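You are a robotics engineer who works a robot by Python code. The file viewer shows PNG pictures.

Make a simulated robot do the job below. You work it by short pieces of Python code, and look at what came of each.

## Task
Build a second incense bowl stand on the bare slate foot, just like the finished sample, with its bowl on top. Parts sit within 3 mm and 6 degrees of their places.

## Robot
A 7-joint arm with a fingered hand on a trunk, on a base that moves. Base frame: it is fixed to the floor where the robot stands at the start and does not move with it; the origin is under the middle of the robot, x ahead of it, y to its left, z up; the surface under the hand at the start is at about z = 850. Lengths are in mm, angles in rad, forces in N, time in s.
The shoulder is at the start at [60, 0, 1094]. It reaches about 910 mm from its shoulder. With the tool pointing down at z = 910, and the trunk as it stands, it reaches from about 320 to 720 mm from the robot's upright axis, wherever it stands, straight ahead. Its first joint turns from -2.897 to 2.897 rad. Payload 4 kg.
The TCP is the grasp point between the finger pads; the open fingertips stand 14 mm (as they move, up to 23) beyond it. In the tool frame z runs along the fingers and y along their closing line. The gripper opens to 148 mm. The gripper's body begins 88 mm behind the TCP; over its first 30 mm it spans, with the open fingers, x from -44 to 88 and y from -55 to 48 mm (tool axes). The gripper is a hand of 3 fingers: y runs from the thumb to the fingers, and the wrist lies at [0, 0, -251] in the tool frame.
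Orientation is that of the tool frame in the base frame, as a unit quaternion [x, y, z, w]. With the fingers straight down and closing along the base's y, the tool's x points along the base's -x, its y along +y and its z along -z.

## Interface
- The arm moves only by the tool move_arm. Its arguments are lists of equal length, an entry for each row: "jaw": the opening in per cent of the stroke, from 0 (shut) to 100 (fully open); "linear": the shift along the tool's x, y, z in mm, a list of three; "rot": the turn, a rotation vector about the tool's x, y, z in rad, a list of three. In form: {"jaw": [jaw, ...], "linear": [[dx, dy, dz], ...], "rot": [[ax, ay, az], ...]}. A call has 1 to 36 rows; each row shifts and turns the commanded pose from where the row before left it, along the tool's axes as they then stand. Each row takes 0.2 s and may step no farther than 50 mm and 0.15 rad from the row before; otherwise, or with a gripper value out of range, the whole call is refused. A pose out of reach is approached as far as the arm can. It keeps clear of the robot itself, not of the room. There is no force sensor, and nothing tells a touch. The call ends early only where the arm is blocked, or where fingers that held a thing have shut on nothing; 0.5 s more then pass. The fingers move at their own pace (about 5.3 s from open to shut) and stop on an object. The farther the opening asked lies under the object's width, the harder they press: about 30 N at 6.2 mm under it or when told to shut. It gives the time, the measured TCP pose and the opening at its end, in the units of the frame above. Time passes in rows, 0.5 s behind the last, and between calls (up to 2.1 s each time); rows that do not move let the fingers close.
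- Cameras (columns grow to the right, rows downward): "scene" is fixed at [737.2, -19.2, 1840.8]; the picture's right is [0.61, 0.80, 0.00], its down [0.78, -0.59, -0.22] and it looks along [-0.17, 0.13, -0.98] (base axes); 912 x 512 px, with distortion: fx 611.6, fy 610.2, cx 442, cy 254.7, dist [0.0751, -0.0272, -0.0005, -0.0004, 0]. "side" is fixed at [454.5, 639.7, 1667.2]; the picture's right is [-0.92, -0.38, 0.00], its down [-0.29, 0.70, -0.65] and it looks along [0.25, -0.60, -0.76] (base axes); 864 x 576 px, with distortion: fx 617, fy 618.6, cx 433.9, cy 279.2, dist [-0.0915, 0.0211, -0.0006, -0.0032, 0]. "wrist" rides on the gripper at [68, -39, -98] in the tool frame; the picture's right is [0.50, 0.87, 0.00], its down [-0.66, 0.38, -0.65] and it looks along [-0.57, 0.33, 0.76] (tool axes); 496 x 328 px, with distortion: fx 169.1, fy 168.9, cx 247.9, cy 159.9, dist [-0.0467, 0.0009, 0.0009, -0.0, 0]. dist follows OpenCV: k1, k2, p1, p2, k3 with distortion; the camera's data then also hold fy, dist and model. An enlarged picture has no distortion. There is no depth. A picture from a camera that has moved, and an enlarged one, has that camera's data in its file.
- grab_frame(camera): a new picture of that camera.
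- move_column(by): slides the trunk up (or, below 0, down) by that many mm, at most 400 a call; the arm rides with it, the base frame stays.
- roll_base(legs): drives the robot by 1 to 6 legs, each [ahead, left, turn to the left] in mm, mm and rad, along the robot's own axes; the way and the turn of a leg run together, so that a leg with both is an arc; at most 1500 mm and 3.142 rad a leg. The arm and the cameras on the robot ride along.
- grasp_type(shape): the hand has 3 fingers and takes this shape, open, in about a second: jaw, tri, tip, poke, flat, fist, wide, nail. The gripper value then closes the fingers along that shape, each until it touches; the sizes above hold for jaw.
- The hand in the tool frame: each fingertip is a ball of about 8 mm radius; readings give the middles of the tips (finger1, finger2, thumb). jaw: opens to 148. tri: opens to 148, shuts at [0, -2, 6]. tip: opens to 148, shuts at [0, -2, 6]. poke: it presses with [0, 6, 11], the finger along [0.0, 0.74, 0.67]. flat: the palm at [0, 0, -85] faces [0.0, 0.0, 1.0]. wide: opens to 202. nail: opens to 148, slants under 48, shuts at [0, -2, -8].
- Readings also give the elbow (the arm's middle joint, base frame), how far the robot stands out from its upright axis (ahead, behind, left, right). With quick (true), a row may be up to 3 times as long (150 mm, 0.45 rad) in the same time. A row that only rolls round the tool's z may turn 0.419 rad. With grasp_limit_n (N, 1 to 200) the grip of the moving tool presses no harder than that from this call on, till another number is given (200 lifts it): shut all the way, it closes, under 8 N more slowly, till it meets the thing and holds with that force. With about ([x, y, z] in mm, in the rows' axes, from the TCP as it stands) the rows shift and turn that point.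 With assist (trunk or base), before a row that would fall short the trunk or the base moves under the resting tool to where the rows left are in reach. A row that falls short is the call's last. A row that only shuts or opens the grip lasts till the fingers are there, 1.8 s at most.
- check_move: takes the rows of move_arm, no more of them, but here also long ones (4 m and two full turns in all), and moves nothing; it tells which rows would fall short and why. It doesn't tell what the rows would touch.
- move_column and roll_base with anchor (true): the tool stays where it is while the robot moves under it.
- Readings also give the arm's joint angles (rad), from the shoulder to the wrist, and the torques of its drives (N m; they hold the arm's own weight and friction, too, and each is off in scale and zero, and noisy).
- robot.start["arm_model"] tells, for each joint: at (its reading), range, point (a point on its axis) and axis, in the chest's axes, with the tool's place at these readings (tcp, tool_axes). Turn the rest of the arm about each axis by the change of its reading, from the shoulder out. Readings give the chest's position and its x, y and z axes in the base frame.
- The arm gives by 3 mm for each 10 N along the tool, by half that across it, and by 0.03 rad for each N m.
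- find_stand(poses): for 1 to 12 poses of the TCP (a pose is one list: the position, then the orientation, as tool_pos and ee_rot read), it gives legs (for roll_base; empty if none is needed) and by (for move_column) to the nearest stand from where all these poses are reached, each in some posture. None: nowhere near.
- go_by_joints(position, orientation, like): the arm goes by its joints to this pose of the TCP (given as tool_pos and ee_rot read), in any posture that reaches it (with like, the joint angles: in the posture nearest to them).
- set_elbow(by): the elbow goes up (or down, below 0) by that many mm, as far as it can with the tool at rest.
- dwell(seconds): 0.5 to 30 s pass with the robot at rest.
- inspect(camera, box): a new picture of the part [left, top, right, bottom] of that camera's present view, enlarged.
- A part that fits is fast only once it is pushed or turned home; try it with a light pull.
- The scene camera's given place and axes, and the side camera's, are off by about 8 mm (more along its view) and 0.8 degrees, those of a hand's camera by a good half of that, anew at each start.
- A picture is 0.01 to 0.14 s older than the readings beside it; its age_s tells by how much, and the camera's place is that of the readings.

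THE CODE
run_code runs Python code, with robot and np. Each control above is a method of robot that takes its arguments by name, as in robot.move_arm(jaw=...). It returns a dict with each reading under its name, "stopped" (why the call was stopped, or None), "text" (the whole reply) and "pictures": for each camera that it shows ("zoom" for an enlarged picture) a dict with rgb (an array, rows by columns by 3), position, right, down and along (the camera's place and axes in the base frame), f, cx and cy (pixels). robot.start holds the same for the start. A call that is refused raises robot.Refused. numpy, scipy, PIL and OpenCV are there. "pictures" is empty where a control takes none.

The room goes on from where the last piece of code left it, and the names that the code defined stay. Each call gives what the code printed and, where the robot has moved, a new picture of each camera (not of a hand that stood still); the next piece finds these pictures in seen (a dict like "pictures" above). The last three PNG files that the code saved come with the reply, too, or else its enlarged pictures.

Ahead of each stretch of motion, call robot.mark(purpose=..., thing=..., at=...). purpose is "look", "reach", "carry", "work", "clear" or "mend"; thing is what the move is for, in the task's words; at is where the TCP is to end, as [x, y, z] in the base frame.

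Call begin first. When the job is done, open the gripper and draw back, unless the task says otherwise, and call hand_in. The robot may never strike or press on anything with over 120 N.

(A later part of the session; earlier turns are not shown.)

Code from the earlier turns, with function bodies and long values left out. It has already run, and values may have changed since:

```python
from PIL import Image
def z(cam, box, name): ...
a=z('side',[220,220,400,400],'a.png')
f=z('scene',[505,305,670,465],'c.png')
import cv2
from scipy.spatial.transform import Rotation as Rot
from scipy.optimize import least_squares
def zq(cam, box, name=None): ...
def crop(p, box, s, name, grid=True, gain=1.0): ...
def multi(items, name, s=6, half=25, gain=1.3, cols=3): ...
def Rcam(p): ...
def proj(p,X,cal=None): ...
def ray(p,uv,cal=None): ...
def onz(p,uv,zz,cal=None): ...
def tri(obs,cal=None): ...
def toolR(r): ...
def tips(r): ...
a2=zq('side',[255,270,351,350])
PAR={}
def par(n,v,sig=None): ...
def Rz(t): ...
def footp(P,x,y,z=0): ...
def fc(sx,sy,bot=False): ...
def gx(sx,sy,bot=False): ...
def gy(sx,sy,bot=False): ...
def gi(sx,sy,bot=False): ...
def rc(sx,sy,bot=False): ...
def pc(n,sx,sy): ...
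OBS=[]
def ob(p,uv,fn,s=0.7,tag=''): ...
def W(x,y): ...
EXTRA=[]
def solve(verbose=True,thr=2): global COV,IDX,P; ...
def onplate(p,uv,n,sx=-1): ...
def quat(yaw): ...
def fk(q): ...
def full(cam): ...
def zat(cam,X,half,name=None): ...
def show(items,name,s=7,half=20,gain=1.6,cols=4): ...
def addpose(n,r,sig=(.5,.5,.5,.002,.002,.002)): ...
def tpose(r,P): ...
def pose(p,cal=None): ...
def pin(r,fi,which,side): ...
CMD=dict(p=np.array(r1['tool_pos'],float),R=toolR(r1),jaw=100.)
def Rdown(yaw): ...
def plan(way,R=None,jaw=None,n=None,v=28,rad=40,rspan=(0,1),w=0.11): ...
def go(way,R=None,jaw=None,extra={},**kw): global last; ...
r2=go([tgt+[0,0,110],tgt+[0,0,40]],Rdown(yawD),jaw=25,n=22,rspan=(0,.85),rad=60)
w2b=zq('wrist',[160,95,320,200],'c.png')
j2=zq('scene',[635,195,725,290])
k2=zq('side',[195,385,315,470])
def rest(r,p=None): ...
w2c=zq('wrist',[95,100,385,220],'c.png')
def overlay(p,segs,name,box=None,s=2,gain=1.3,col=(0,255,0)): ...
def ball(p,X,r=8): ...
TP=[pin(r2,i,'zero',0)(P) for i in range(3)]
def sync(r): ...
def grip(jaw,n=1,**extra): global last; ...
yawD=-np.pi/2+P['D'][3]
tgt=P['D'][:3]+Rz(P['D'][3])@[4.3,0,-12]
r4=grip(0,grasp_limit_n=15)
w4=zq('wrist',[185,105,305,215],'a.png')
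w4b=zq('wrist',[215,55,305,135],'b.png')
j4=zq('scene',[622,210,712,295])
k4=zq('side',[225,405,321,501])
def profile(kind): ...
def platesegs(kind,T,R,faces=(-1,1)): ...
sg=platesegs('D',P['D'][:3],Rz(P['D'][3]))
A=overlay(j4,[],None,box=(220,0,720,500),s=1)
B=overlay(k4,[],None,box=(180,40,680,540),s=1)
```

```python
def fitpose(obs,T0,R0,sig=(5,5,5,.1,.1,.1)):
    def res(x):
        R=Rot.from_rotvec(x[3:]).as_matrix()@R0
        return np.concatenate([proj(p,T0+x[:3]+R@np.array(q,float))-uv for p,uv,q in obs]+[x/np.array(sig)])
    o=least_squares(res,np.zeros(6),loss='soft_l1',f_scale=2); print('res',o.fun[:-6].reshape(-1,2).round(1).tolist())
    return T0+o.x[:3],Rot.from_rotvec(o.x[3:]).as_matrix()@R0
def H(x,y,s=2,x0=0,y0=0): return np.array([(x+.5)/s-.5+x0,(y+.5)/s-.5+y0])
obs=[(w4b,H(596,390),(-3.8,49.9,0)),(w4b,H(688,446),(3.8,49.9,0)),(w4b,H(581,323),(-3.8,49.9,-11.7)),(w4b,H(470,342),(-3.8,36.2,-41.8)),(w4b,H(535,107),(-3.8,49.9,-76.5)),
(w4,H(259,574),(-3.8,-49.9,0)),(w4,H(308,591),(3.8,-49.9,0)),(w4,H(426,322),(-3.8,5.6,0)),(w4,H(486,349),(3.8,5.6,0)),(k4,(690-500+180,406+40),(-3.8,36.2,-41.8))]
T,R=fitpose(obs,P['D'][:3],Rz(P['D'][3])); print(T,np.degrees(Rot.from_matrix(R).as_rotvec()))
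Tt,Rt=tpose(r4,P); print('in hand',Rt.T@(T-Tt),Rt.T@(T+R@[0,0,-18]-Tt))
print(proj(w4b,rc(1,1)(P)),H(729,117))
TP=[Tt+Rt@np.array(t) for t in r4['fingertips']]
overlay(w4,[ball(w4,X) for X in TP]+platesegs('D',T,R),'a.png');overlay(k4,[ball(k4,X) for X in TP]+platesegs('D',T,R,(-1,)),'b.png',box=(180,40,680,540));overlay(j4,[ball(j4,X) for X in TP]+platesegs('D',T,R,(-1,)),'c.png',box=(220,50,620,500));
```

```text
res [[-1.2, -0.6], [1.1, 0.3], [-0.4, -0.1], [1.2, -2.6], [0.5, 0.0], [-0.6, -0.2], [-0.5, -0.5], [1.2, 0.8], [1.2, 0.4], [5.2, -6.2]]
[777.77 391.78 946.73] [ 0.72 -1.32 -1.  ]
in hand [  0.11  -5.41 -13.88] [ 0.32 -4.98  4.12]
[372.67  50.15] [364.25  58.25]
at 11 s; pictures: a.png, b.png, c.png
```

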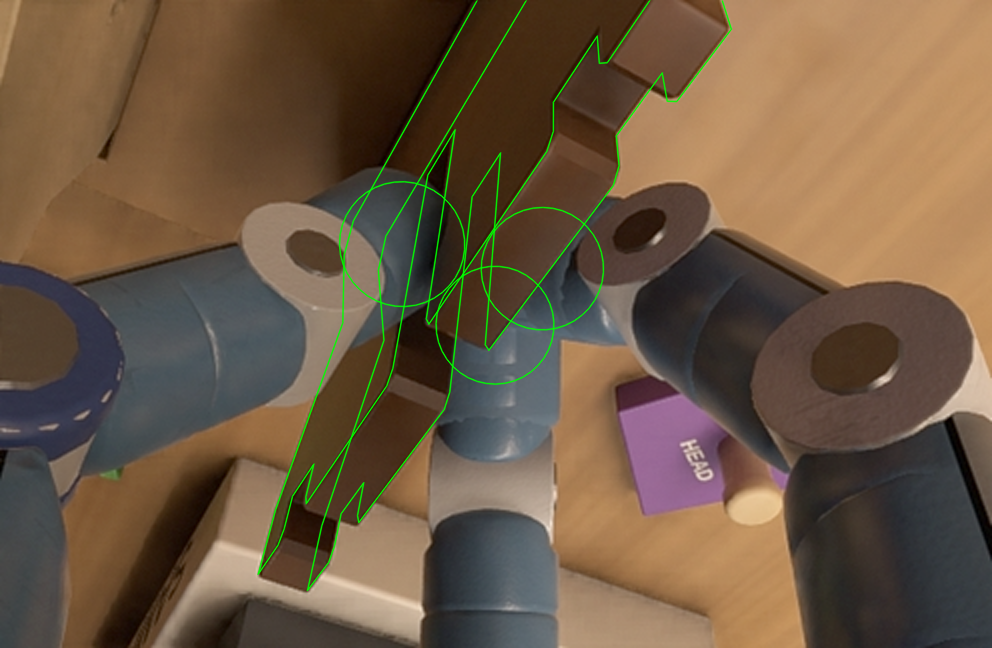

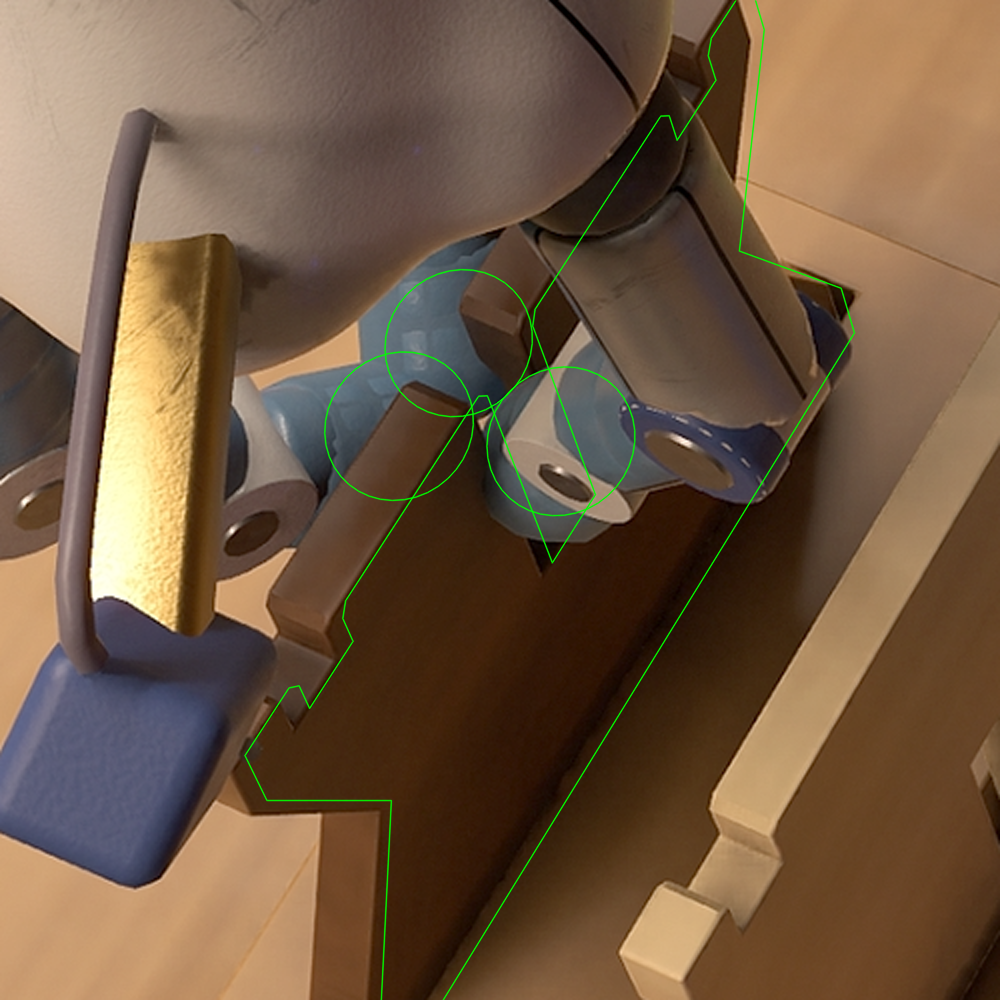

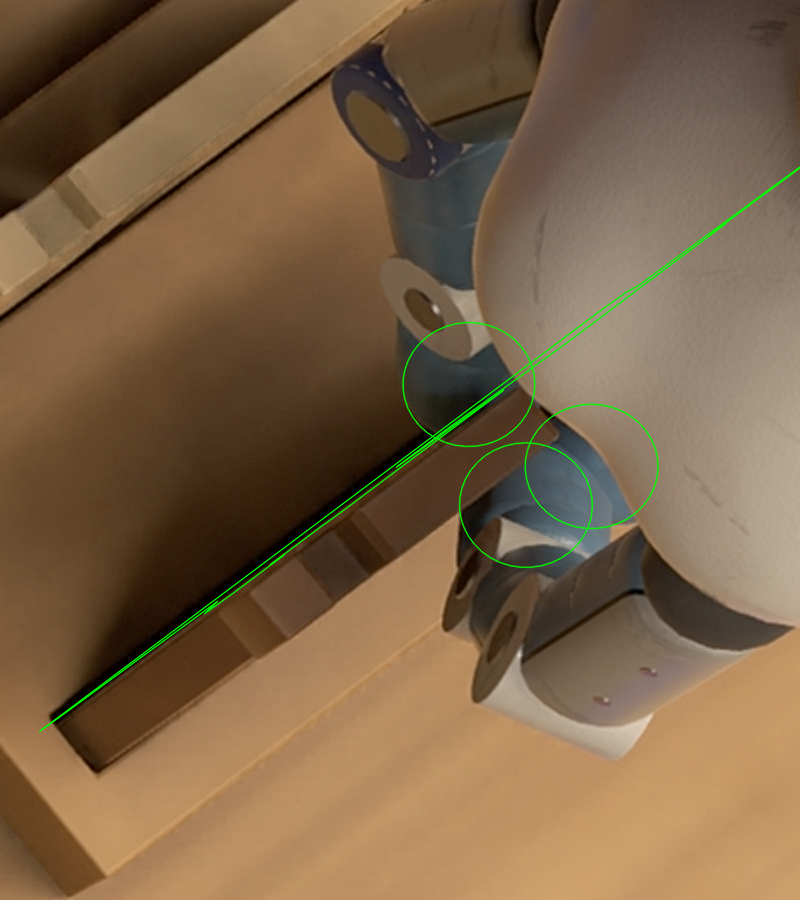

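```python
Fy=P['foot'][2]; Fc=footp(P,0,0)
hov=Fc+Rz(Fy)@[4.5,0,75+13]
robot.mark(purpose='carry',thing='dark plate to the groove of the slate foot',at=list(hov-[0,0,25]))
way=[CMD['p']+[0,0,108],[700,270,1041],hov+[0,0,55],hov]
rows,_=plan(way,Rdown(Fy-np.pi/2),n=34,rad=55,rspan=(.3,.85)); ck=robot.check_move(**rows);print(ck['text']); print([round(np.linalg.norm(x),1) for x in rows['linear']])
if 'every row' in ck['text']: r5=go(way,Rdown(Fy-np.pi/2),n=34,rad=55,rspan=(.3,.85))
```

```text
every row is in reach
fingertips at the last pose, as now bent (base frame): [[639.0, -134.0, 961.0], [640.0, -145.0, 961.0], [623.0, -142.0, 960.0]]
[np.float64(0.3), np.float64(2.1), np.float64(5.4), np.float64(9.9), np.float64(14.8), np.float64(19.6), np.float64(23.4), np.float64(25.7), np.float64(26.7), np.float64(27.1), np.float64(27.1), np.float64(27.1), np.float64(27.1), np.float64(27.1), np.float64(27.1), np.float64(27.1), np.float64(27.1), np.float64(27.1), np.float64(27.1), np.float64(27.1), np.float64(27.1), np.float64(27.1), np.float64(27.1), np.float64(27.1), np.float64(27.1), np.float64(27.1), np.float64(26.1), np.float64(23.4), np.float64(19.0), np.float64(14.8), np.float64(9.9), np.float64(5.4), np.float64(2.1), np.float64(0.3)]
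rows 34 stopped None
  tool_pos [635.1, -141.8, 966.5]
  gripper_width 6.0
  fingertips [[5.9, 5.7, 5.6], [-4.8, 4.6, 4.4], [0.2, -11.8, 5.8]]
  joint angles [0.436, 0.602, -0.297, 1.536, 0.19, 1.031, -0.887]
  joint torques [0.65, -22.7, -1.32, -5.27, -0.16, -0.02, 0.05]
  chest position [167.6, 167.9, 1093.2]
  err [-2.05 -2.39  2.68] [-0.0043  0.0012 -0.0045]
at 18 s; pictures: scene, wrist, side
```

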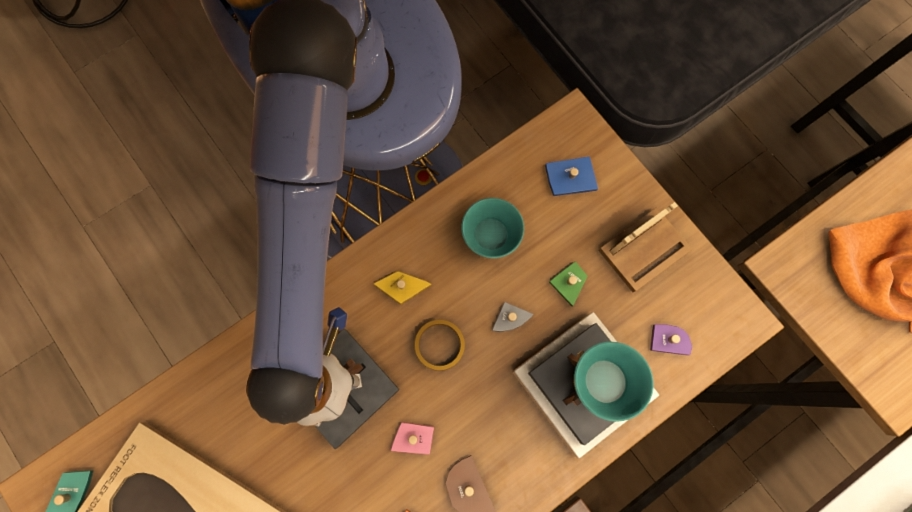

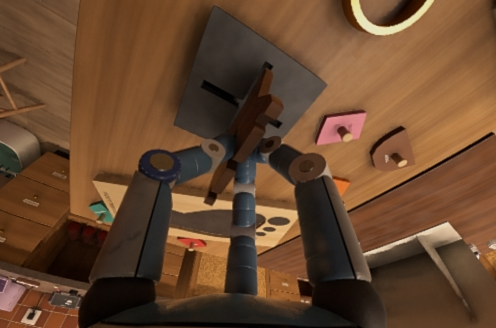

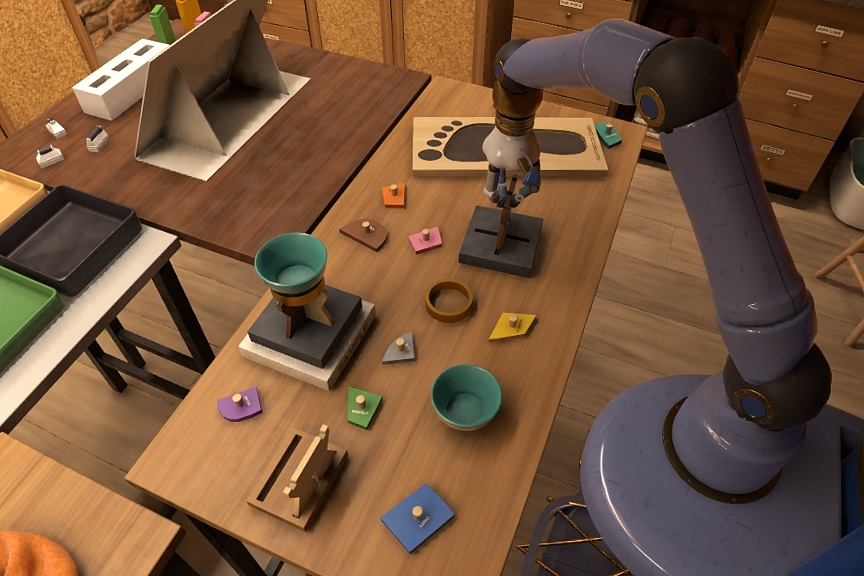

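```python
w5=zq('wrist',[185,105,305,215]); w5b=zq('wrist',[215,55,305,135]); w5c=zq('wrist',[168,2,335,145])
rest(r5,w5); print(r5['tool_pos'],CMD['p'],Rot.from_matrix(toolR(r5)@CMD['R'].T).as_rotvec()*1000)
addpose('p5',r5,(1,1,1,.003,.003,.003)); w5['pid']=w5b['pid']=w5c['pid']='p5'
for q in ('p1','p2','p4'): PAR[q]['sig']=np.array([1,1,1,.003,.003,.003])
j5=zq('scene',[315,340,401,426]); k5=zq('side',[458,168,554,264])
crop(w5b,(100,0,400,324),3,'a.png',gain=1.8); crop(k5,(330,10,580,560),2,'b.png',gain=1.8); crop(j5,(330,90,560,320),4,'c.png',gain=1.8)
```

```text
[ 634.94 -139.92  966.14] [ 637.15 -139.41  963.82] [-1.52  4.17 -2.59]
at 18 s; pictures: a.png, b.png, c.png
```

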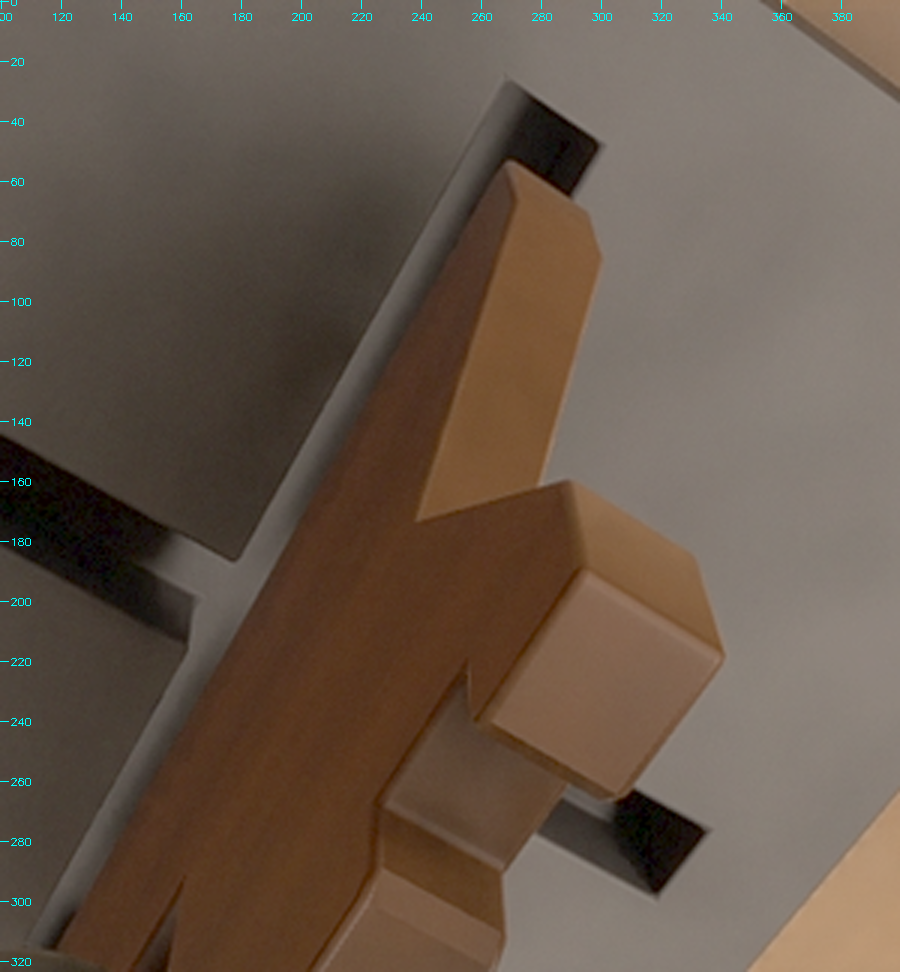

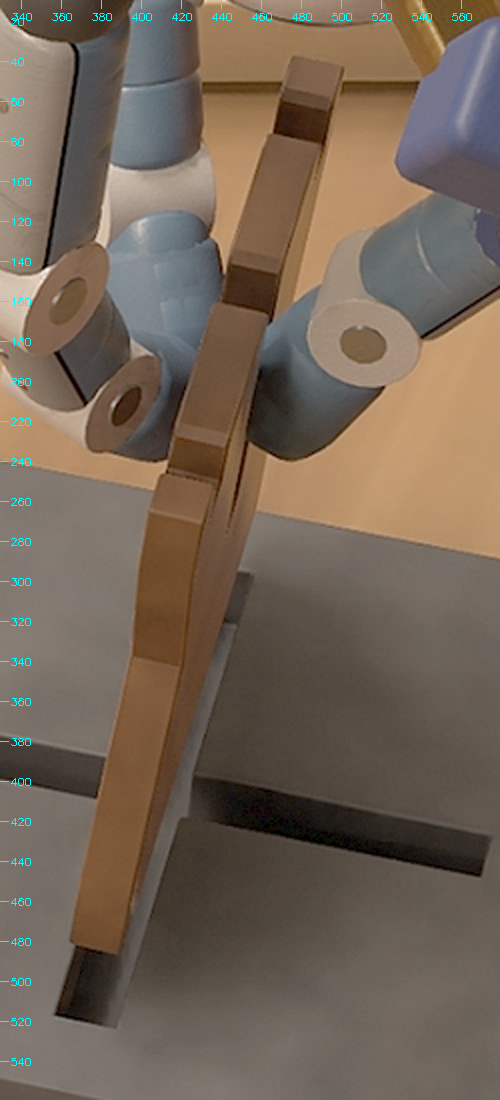

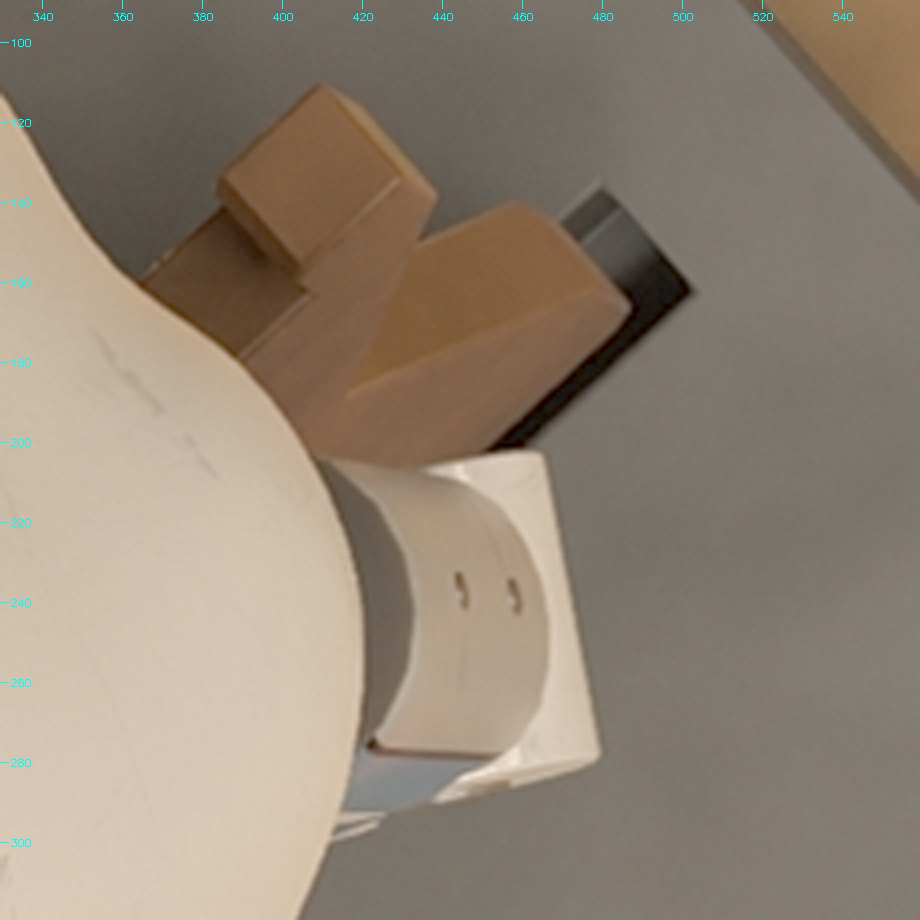

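```python
par('prof',[11.7,36.2,41.8,76.5,88.5],[1,1,1,2,2])
def plpt(n,sx,sy,what):
    def fn(P):
        pr=P['prof'];hw=P['pd'][0]
        s_,z_={'top':(hw,0),'ear':(hw,-pr[0]),'waist':(pr[1],-pr[2]),'kink':(hw,-pr[3]),'bot':(hw,-pr[4])}[what] if isinstance(what,str) else what
        return P[n][:3]+Rot.from_rotvec(P[n][3:]).as_matrix()@np.array([sx*P['pd'][1],sy*s_,z_])
    return fn
par('D5',list(Fc+[0,0,103])+[0,0,Fy])
for (x,y),fn in [((507,75),gy(-1,1)),((607,145),gy(1,1)),((238,563),gi(-1,1)),((188,648),gi(-1,-1)),((711,830),gx(1,1)),((658,898),gx(1,-1))]: ob(w5b,H(x,y,3,100),fn,0.6)
for (x,y),q in [((508,159),(-1,1,'bot')),((588,212),(1,1,'bot')),((517,203),(-1,1,'kink')),((603,259),(1,1,'kink')),((417,521),(-1,1,'waist')),((567,480),(-1,1,'ear')),((694,555),(1,1,'ear')),((587,567),(-1,1,'top')),((725,655),(1,1,'top'))]: ob(w5b,H(x,y,3,100),plpt('D5',*q),0.7)
for (x,y),q in [((291,57),(1,-1,'top')),((343,65),(-1,-1,'top')),((149,513),(1,1,'top')),((201,524),(-1,1,'top')),((132,656),(1,1,'waist')),((181,666),(-1,1,'waist')),((70,944),(1,1,'bot')),((120,954),(-1,1,'bot'))]: ob(k5,H(x,y,2,330,10),plpt('D5',*q),0.7)
for (x,y),fn in [((54,1016),gy(1,1)),((116,1028),gy(-1,1)),((254,574),gy(-1,-1)),((492,837),gx(-1,-1)),((482,877),gx(-1,1))]: ob(k5,H(x,y,2,330,10),fn,0.7)
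for (x,y),q in [((320,84),(-1,1,'top')),((402,178),(1,1,'top')),((438,195),(1,1,'ear')),((349,397),(1,1,'waist')),((598,290),(1,1,'kink')),((633,307),(1,1,'bot'))]: ob(j5,H(x,y,4,330,90),plpt('D5',*q),0.7)
for (x,y),fn in [((601,183),gy(-1,1)),((695,291),gy(1,1))]: ob(j5,H(x,y,4,330,90),fn,0.7)
solve(False)
itemsB=[(w5c,fc(-1,1)),(w5c,fc(1,1)),(w5c,fc(-1,-1)),(w5c,gx(-1,1)),(w5,plpt('D5',-1,-1,'top')),(w5,plpt('D5',1,-1,'top'))]
show(itemsB,'a.png',cols=3)
def report(n,yaw0=0):
    Rf=Rz(P['foot'][2]);Fc=footp(P,0,0);R=Rot.from_rotvec(P[n][3:]).as_matrix()
    print('top',Rf.T@(P[n][:3]-Fc),'rot deg',np.degrees(Rot.from_matrix(Rf.T@R@Rz(-yaw0)).as_rotvec()))
    for sy in (-1,0,1): print(' bottom',sy,Rf.T@(plpt(n,0,sy,'bot')(P)-Fc))
report('D5');print(P['prof'],P['foot'],P['p5']*[1,1,1,1e3,1e3,1e3])
```

```text
res 22 side [430.3 275.5] [-1.33  0.44] 
res 31 scene [318.3 122.5] [-1.1   0.91] 
res 131 wrist [302.  48.] [-1.09 -1.18] 
cost 79.66576001690481 166
0 wrist [163.7  12.1]
1 wrist [412.5 193.7]
2 wrist [ 80.6 281.1]
3 wrist [144.7 182.6]
4 wrist [127.9 288. ]
5 wrist [152.2 296.7]
top [ -4.09  -1.43 101.26] rot deg [-0.61 -2.85  0.1 ]
 bottom -1 [  0.39 -52.08  13.53]
 bottom 0 [ 0.31 -2.37 13.  ]
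 bottom 1 [ 0.23 47.35 12.47]
[12.08 36.07 41.31 73.72 88.37] [ 633.16 -138.38    0.1   877.25] [-0.2   0.07 -1.05 -0.65 -0.65 -0.26]
at 18 s; pictures: a.png
```

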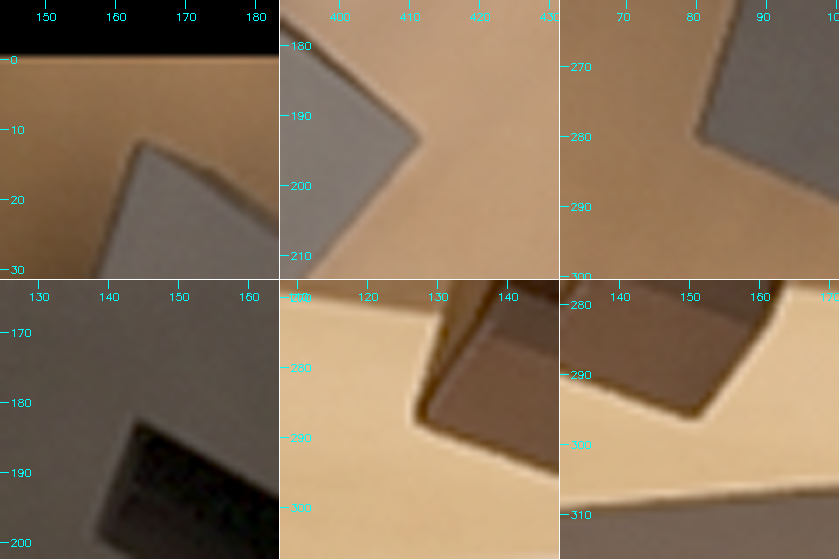

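```python
for (p,fn),uv in zip(itemsB,[(163.3,11.3),(412.3,193.5),(79.8,280.2),(143.7,182.3),(126.8,288.2),(151.2,296.6)]): ob(p,uv,fn,0.6)
solve(False);report('D5')
def carry_to(r,n,Ttgt,Rtgt):
    "tool pose that brings the held part n to the given pose"
    Tt,Rt=tpose(r,P);T=P[n][:3];R=Rot.from_rotvec(P[n][3:]).as_matrix();Q=Rtgt@R.T
    return Ttgt+Q@(Tt-T),Q@Rt
sync(r5)
Tn,Rn=carry_to(r5,'D5',footp(P,0,0,P['prof'][4]+2.5),Rz(P['foot'][2]))
print(Tn)
robot.mark(purpose='carry',thing='dark plate into the groove of the slate foot',at=list(Tn-[0,0,14.5]))
r6=go([Tn],Rn,n=5)
def shots(r,n,wb,jb,kb):
    ws=[zq('wrist',b_) for b_ in wb]; rest(r,ws[0]); print('rest',r['tool_pos'],r['tool_pos']-CMD['p'],Rot.from_matrix(toolR(r)@CMD['R'].T).as_rotvec()*1000)
    addpose(n,r,(1,1,1,.003,.003,.003))
    for w_ in ws: w_['pid']=n
    return ws+[zq('scene',jb),zq('side',kb)]
w6,w6b,w6c,j6,k6=shots(r6,'p6',[[185,105,305,215],[215,55,305,135],[168,2,335,145]],[315,340,401,426],[458,168,554,264])
crop(w6b,(100,0,400,324),3,'a.png',gain=1.8); crop(k6,(330,10,580,560),2,'b.png',gain=1.8); crop(j6,(330,90,560,320),4,'c.png',gain=1.8)
```

```text
res 131 wrist [302.  48.] [-1.13 -1.45] 
cost 82.66270580307773 172
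top [ -4.12  -1.43 101.22] rot deg [-0.62 -2.87  0.06]
 bottom -1 [  0.34 -52.09  13.54]
 bottom 0 [ 0.3  -2.38 13.01]
 bottom 1 [ 0.26 47.32 12.47]
sync shift [-2.38 -0.44  1.12] [-2.35  3.41 -1.87]
[ 638.03 -137.92  954.28]
rows 5 stopped None
  tool_pos [638.0, -138.8, 955.1]
  gripper_width 6.0
  fingertips [[5.9, 5.7, 5.6], [-4.8, 4.6, 4.4], [0.2, -11.8, 5.8]]
  joint angles [0.419, 0.648, -0.302, 1.494, 0.171, 1.068, -0.857]
  joint torques [-0.23, -23.02, -1.42, -5.2, -0.08, -0.06, 0.07]
  chest position [167.7, 167.9, 1093.2]
  err [-0.03 -0.88  0.82] [-0.0015 -0.0047 -0.0016]
rest [ 638.94 -136.63  954.67] [0.92 1.3  0.39] [ 1.28 -1.94  0.13]
at 19 s; pictures: scene, wrist, side, a.png, b.png, c.png
```

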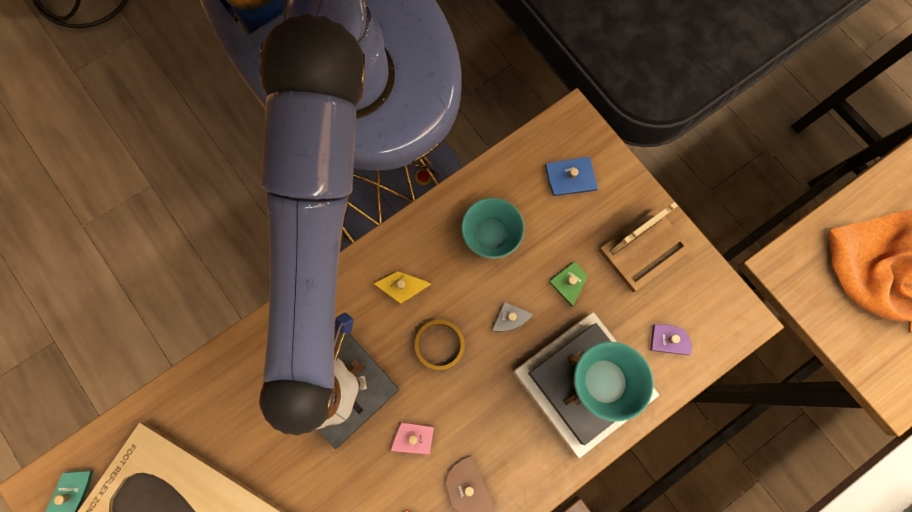

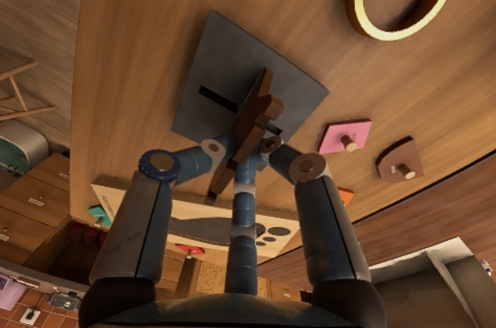

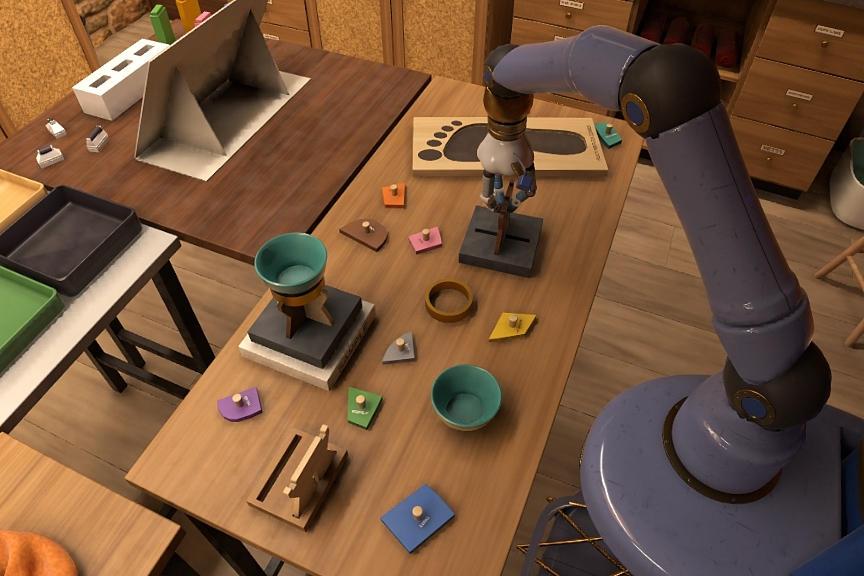

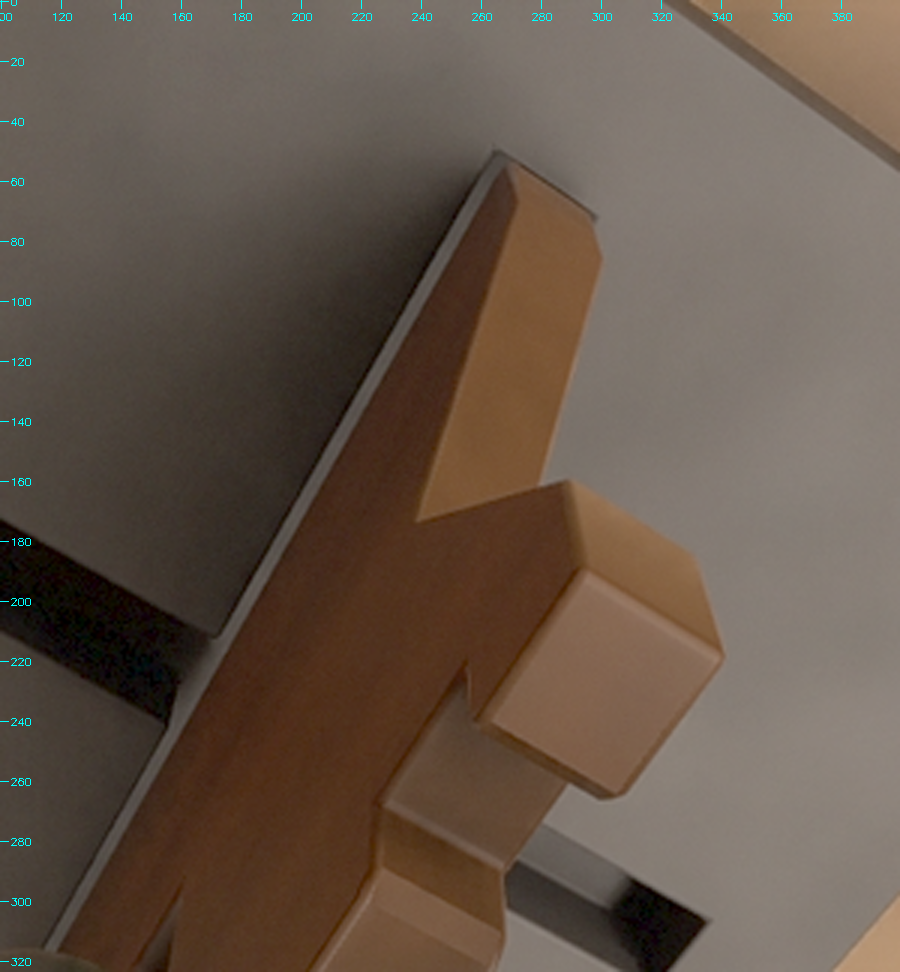

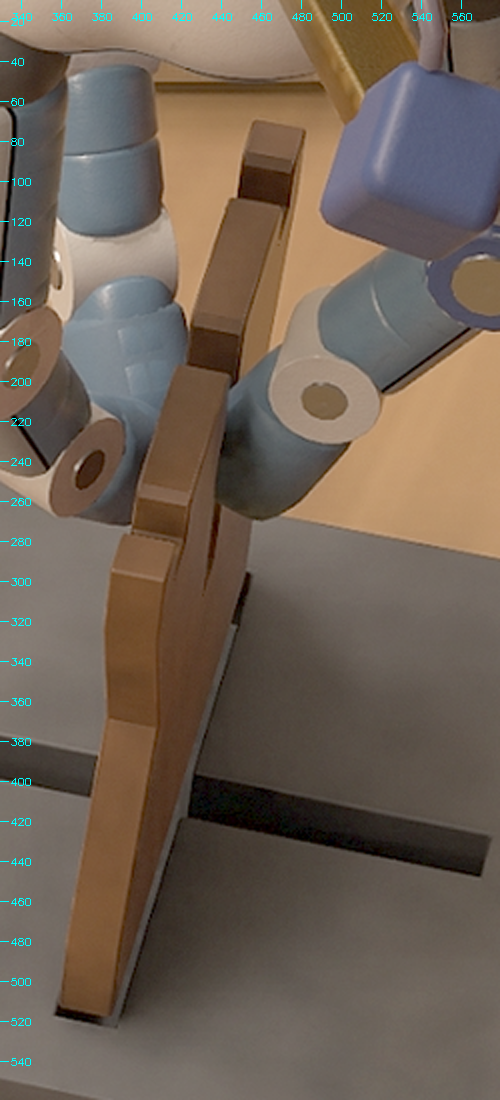

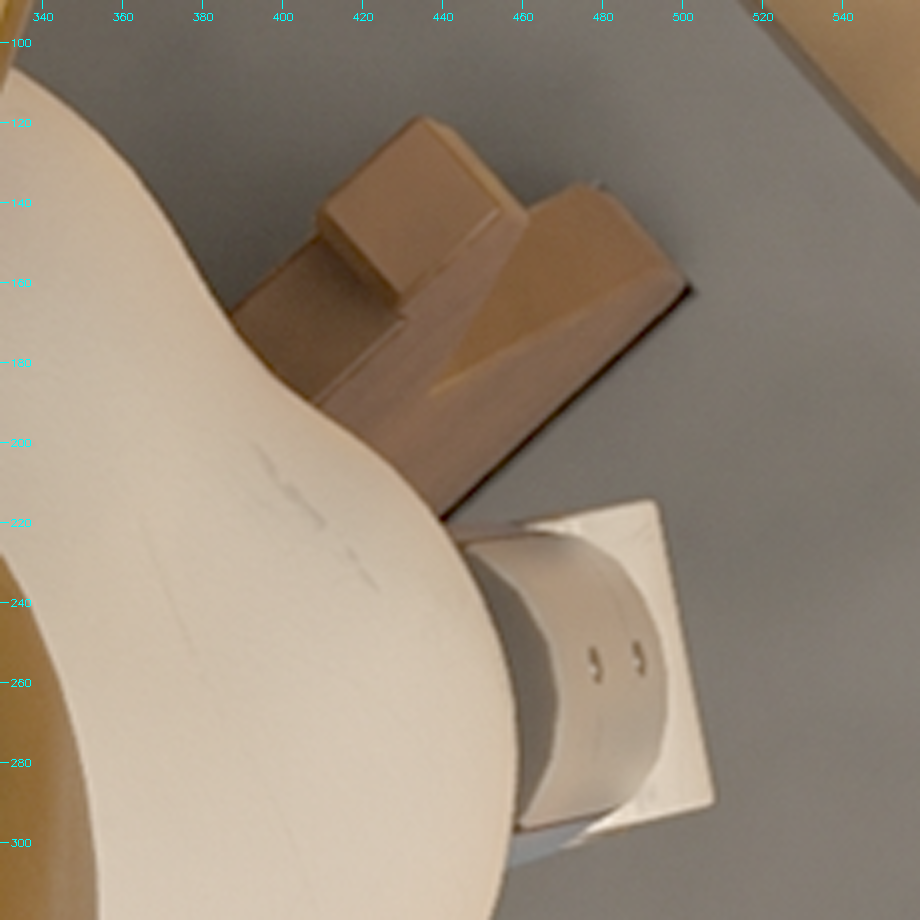

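```python
par('D6',list(footp(P,0,0,91))+[0,0,Fy])
for (x,y),fn in [((495,149),gy(-1,1)),((599,217),gy(1,1)),((219,639),gi(-1,1)),((167,729),gi(-1,-1)),((710,922),gx(1,1))]: ob(w6b,H(x,y,3,100),fn,0.6)
for (x,y),q in [((508,159),(-1,1,'bot')),((603,259),(1,1,'kink')),((417,521),(-1,1,'waist')),((567,480),(-1,1,'ear')),((694,555),(1,1,'ear')),((587,567),(-1,1,'top')),((725,655),(1,1,'top'))]: ob(w6b,H(x,y,3,100),plpt('D6',*q),0.7)
for (x,y),q in [((253,120),(1,-1,'top')),((305,128),(-1,-1,'top')),((110,571),(1,1,'top')),((163,580),(-1,1,'top')),((107,717),(1,1,'waist')),((157,726),(-1,1,'waist')),((59,1006),(1,1,'bot')),((110,1016),(-1,1,'bot'))]: ob(k6,H(x,y,2,330,10),plpt('D6',*q),0.7)
for (x,y),q in [((420,115),(-1,1,'top')),((502,208),(1,1,'top')),((528,220),(1,1,'ear')),((432,392),(1,1,'waist')),((663,267),(1,1,'kink')),((689,283),(1,1,'bot'))]: ob(j6,H(x,y,4,330,90),plpt('D6',*q),0.7)
solve(False);report('D6');print(P['p6']*[1,1,1,1e3,1e3,1e3],P['fd'],P['pd'])
```

```text
res 22 side [430.3 275.5] [-1.42  0.42] 
res 31 scene [318.3 122.5] [-1.06  1.03] 
res 131 wrist [302.  48.] [-0.91 -1.28] 
res 173 wrist [299.33  72.  ] [-1.26 -0.47] 
res 174 wrist [172.67 212.67] [-0.59  1.19] 
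res 175 wrist [155.33 242.67] [ 0.95 -0.79] 
res 197 scene [501.88 160.38] [-0.48 -1.32] 
cost 101.61606339304761 198
top [-0.09  1.   90.91] rot deg [ 0.03 -0.21  0.07]
 bottom -1 [  0.3  -48.65   2.61]
 bottom 0 [0.24 1.04 2.64]
 bottom 1 [ 0.18 50.73  2.66]
[-0.71 -0.16 -0.24  0.34  0.07  0.71] [64.7  50.61  4.69 12.2 ] [49.69  3.73]
at 19 s; pictures: none, as the robot has not moved
```

```python
sync(r6)
dxy=Rz(P['foot'][2])@[-0.2,-1.0,0]; p0=CMD['p'].copy()
def steps(deltas,jaw=None,**extra):
    global last
    jaw=CMD['jaw'] if jaw is None else jaw
    r=robot.move_arm(jaw=[float(jaw)]*len(deltas),linear=[(CMD['R'].T@np.array(q,float)).tolist() for q in deltas],rot=[[0,0,0]]*len(deltas),**extra)
    CMD['p']=CMD['p']+np.sum(deltas,axis=0);CMD['jaw']=jaw;last=r
    print('stopped',r['stopped'],[(q,r[q]) for q in ('clock','tool_pos','gripper_width','fingertips','joint torques')],'err',np.array(r['tool_pos'])-CMD['p']);return r
r7=steps([dxy*.6+[0,0,-.3],dxy*.4+[0,0,-.5]]+[[0,0,-x] for x in (.8,1.2,1.6,2.2,2.6,2.6,2,1.1,.4)])
w7,w7b,w7c,j7,k7=shots(r7,'p7',[[185,105,305,215],[215,55,305,135],[168,2,335,145]],[315,340,401,426],[458,168,554,264])
sg=platesegs('D',footp(P,0,0,P['prof'][4]-P['fd'][3]),Rz(P['foot'][2]))
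crop(w7b,(100,0,400,324),3,'a.png',gain=1.8); overlay(k7,sg,'b.png',box=(330,10,580,560),gain=1.8); crop(j7,(330,90,560,320),4,'c.png',gain=1.8)
```

```text
sync shift [0.21 1.13 0.15] [ 1.62 -1.86  0.84]
stopped None [('clock', 21.5), ('tool_pos', [637.9, -139.8, 939.6]), ('gripper_width', 6.9), ('fingertips', [[5.9, 4.1, 3.5], [-4.7, 4.1, 4.9], [-0.2, -12.1, 5.7]]), ('joint torques', [0.95, -21.3, -1.37, -4.74, -0.01, -0.06, 0.06])] err [-0.24 -1.99  0.48]
rest [ 637.35 -137.93  940.15] [-0.8  -0.12  1.03] [ 0.13 -2.85 -1.93]
at 22 s; pictures: scene, wrist, side, a.png, b.png, c.png
```

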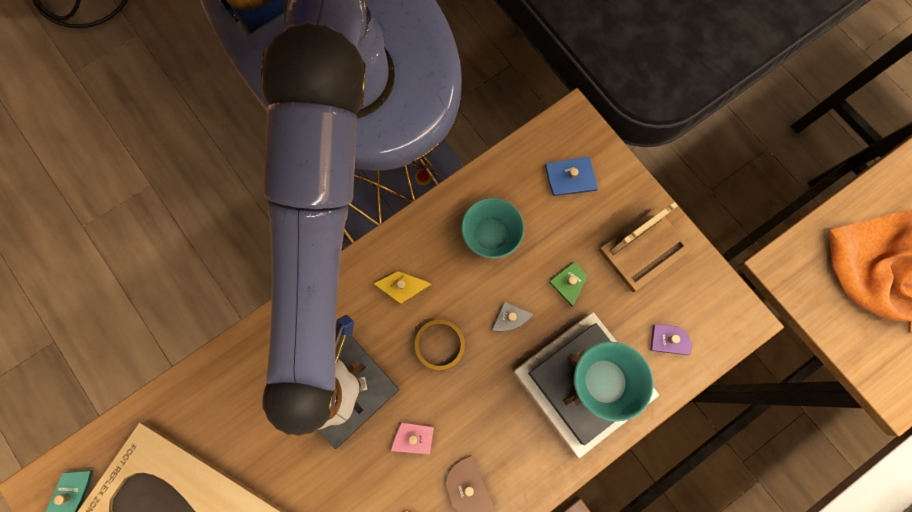

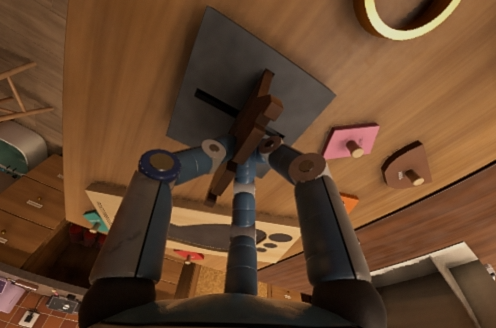

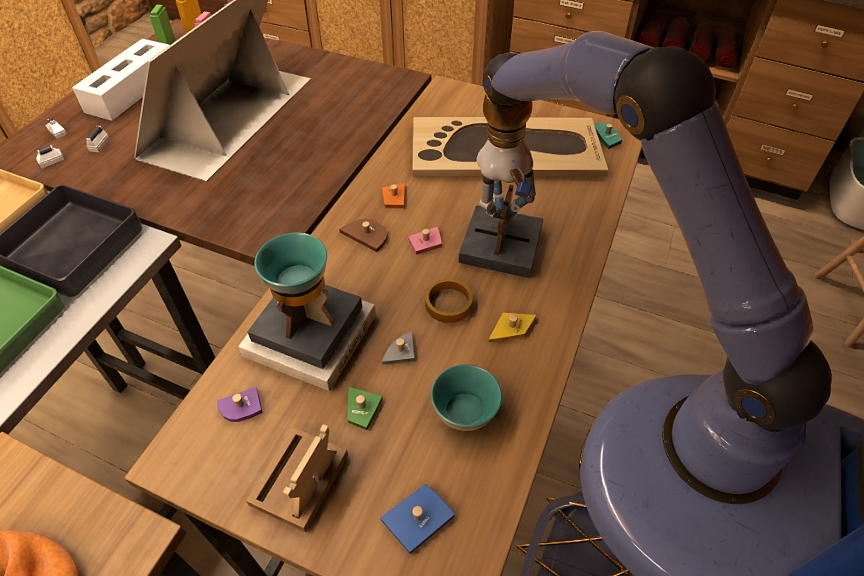

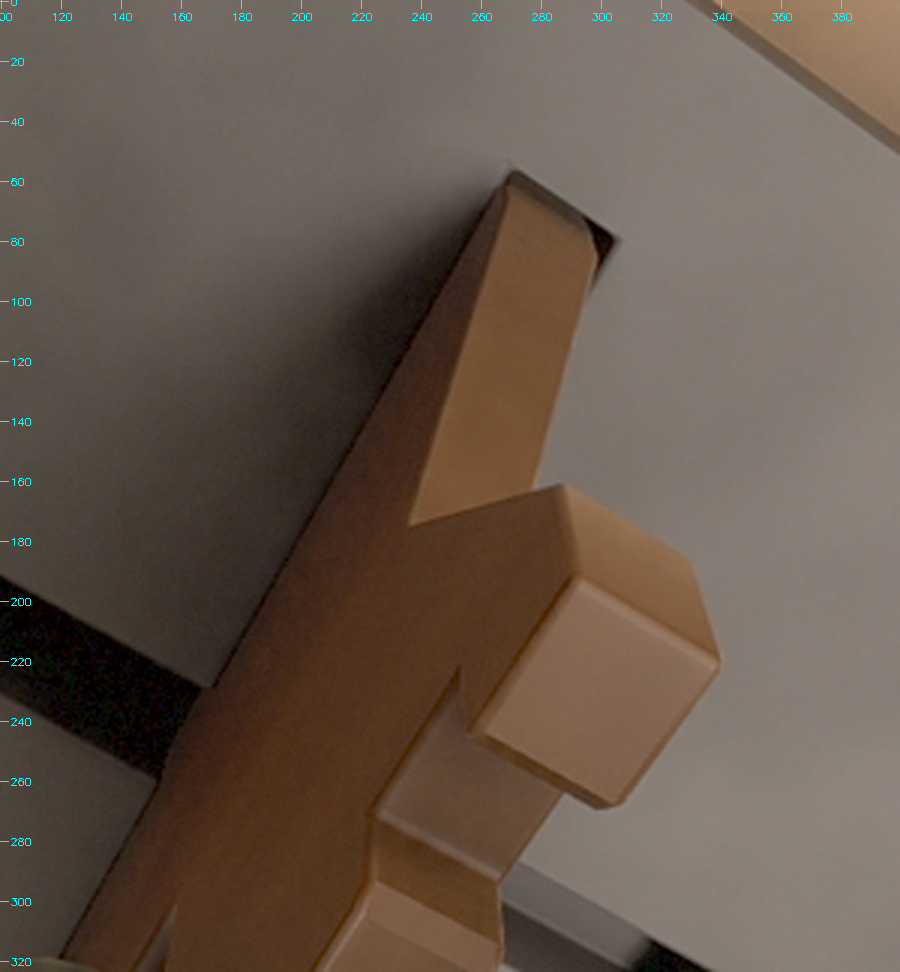

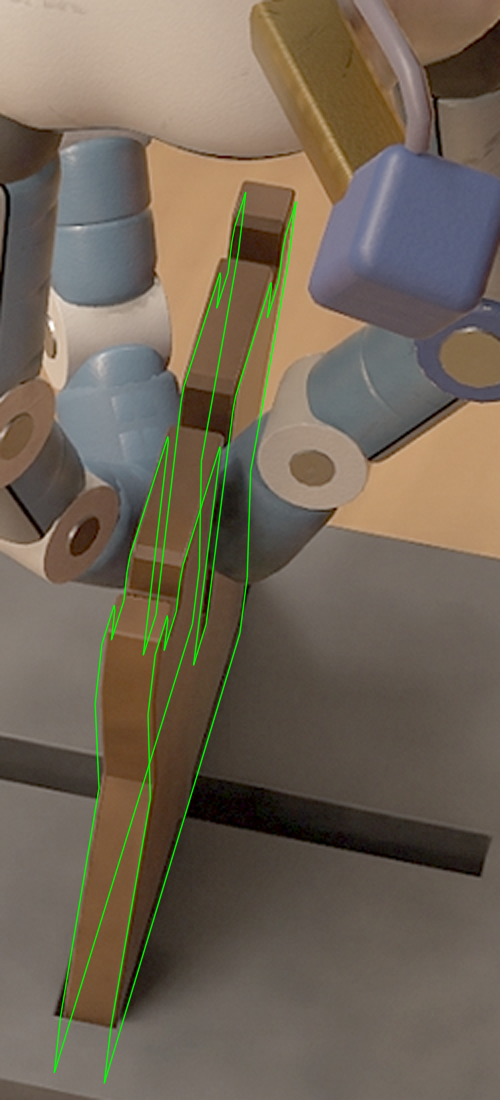

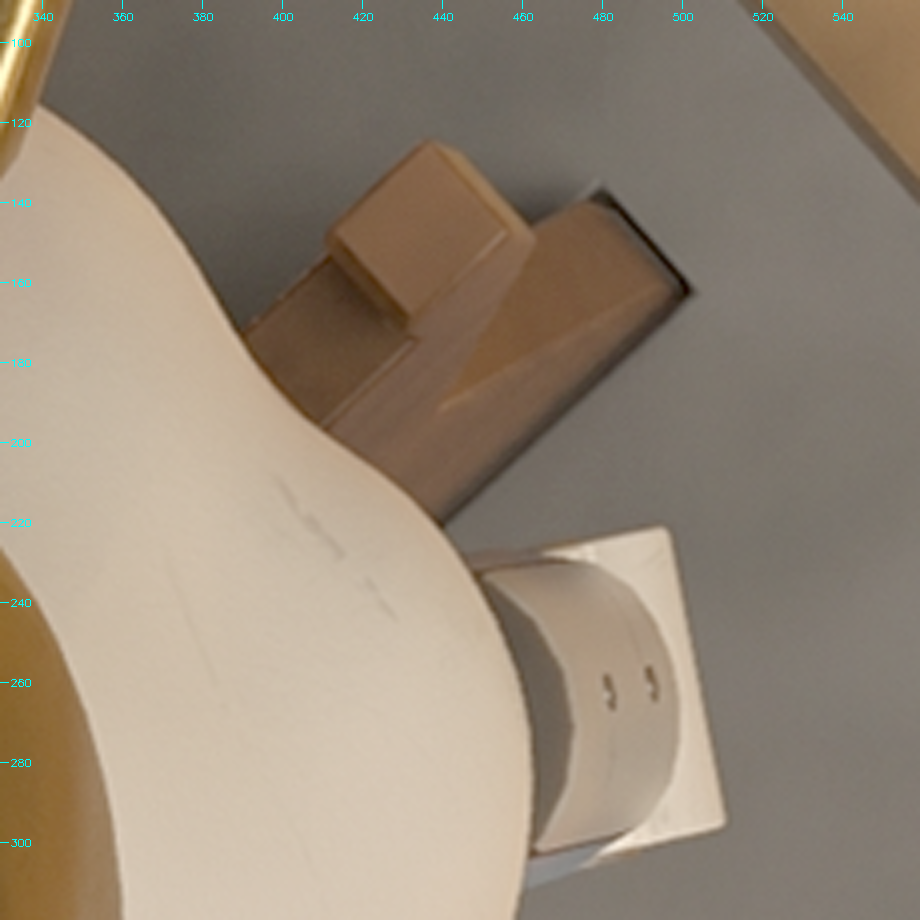

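```python
par('D7',list(footp(P,0,0,77))+[0,0,Fy])
for (x,y),fn in [((511,166),gy(-1,1)),((619,238),gy(1,1)),((215,690),gi(-1,1)),((160,784),gi(-1,-1))]: ob(w7b,H(x,y,3,100),fn,0.7)
for (x,y),q in [((599,262),(1,1,'kink')),((409,526),(-1,1,'waist')),((561,484),(-1,1,'ear')),((690,560),(1,1,'ear')),((580,576),(-1,1,'top')),((721,664),(1,1,'top'))]: ob(w7b,H(x,y,3,100),plpt('D7',*q),0.7)
for (x,y),q in [((243,182),(1,-1,'top')),((294,190),(-1,-1,'top')),((107,631),(1,1,'top')),((159,640),(-1,1,'top')),((105,772),(1,1,'waist')),((154,782),(-1,1,'waist'))]: ob(k7,H(x,y,2,330,10),plpt('D7',*q),0.8)
for (x,y),q in [((429,138),(-1,1,'top')),((509,230),(1,1,'top')),((537,241),(1,1,'ear')),((439,412),(1,1,'waist')),((667,282),(1,1,'kink'))]: ob(j7,H(x,y,4,330,90),plpt('D7',*q),0.7)
solve(False,thr=2.5);report('D7');print(P['p7']*[1,1,1,1e3,1e3,1e3])
# the sample
sf=[tri([(f,(270,222)),(a,(598,245))]),tri([(f,(487,58)),(a,(470.5,445))]),tri([(f,(448,449)),(a,(377,183))])]
print(sf[:2])
zs=np.mean([q[0][2] for q in sf[:2]])
# sample dark plate: -x face from the groove end, top corner in the side picture
gA=onz(a2,H(389,936,2,150,30),zs); gB=onz(a2,H(313,907,2,150,30),zs); print(gA,gB)
for hh in (74,75,76,77,78,79): print(hh,onz(a2,H(248,468,2,150,30),zs+hh)-gA,onz(a2,H(185,446,2,150,30),zs+hh)-gB)
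```

```text
res 131 wrist [302.  48.] [-0.84 -1.3 ] 
cost 112.94382148334333 219
top [-0.01 -0.44 78.08] rot deg [ 0.12 -0.09  0.54]
 bottom -1 [  0.6  -49.94 -10.27]
 bottom 0 [  0.13  -0.24 -10.16]
 bottom 1 [ -0.34  49.45 -10.05]
[ 0.68 -0.15  0.39  0.37  1.34 -0.13]
[(array([792.72, 107.03, 906.12]), [np.float64(0.2467376212024758), np.float64(0.24673762120250842)]), (array([793.99, 238.05, 908.28]), [np.float64(0.715983465801052), np.float64(0.7159834658010573)])]
[854.66 222.4  907.2 ] [864.01 222.19 907.2 ]
74 [ 3.27 -3.52 74.  ] [ 1.18 -3.35 74.  ]
75 [ 2.68 -2.91 75.  ] [ 0.58 -2.74 75.  ]
76 [ 2.09 -2.31 76.  ] [-0.01 -2.14 76.  ]
77 [ 1.51 -1.7  77.  ] [-0.61 -1.53 77.  ]
78 [ 0.92 -1.09 78.  ] [-1.21 -0.92 78.  ]
79 [ 0.33 -0.48 79.  ] [-1.81 -0.31 79.  ]
at 22 s; pictures: none, as the robot has not moved
```

```python
Tt,Rt=tpose(r5,P)
u=np.array([np.cos(np.pi/6),np.sin(np.pi/6),0])
for nm,o in [('dip',[(k5,H(125,405,2,330,10)),(w5,H(638,230))]),('pip',[(k5,H(68,300,2,330,10)),(w5,H(853,358))])]:
    X,er=tri(o);X=Rt.T@(X-Tt);print(nm,X,'radial',X@u,er)
def finger(r):
    f_=(r-9)/(26.5-9); dip=(1-f_)*np.array([28,-7])+f_*np.array([42.3,-10]); pip=(1-f_)*np.array([46,-41])+f_*np.array([53.7,-42])
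    return np.array([[r,6],dip,pip])
for th,s0_,d0 in [(0,29,15),(30,29,15),(35,29,15),(35,30,15),(40,29,15)]:
    t=np.radians(th);out=[]
    for r_ in (9,15.7,19,22):
        F=finger(r_);x=F[:,0]*.866;up=6-F[:,1]
        S=s0_-x*np.cos(t)+up*np.sin(t);Z=-d0+x*np.sin(t)+up*np.cos(t)
        ss=np.r_[np.linspace(S[0],S[1],30),np.linspace(S[1],S[2],30)];zz=np.r_[np.linspace(Z[0],Z[1],30),np.linspace(Z[1],Z[2],30)]
        out.append(np.hypot(np.maximum(ss-3.8,0),np.maximum(zz,0)).min()-8.5)
    print(th,s0_,d0,np.array(out))
print(P['L'],P['D'],P['rack'],P['zt'],P['foot'])
```

```text
dip [25.05  6.15 -9.  ] radial 24.76448656933101 [np.float64(0.16720224155379385), np.float64(0.16720224155369467)]
pip [ 39.61  13.34 -39.05] radial 40.97480763341536 [np.float64(0.17271835372712613), np.float64(0.17271835372734307)]
0 29 15 [-8.16 -8.5  -8.5  -8.5 ]
30 29 15 [ 4.54  1.86  0.27 -1.3 ]
35 29 15 [6.5  3.69 2.04 0.4 ]
35 30 15 [7.46 4.66 3.02 1.39]
40 29 15 [8.31 5.35 3.63 1.93]
[723.4  394.3  946.69  -0.02] [779.36 393.39 946.42  -0.01] [751.31 393.91  -0.02 868.49] [851.77] [ 633.15 -138.16    0.1   877.48]
at 22 s; pictures: none, as the robot has not moved
```

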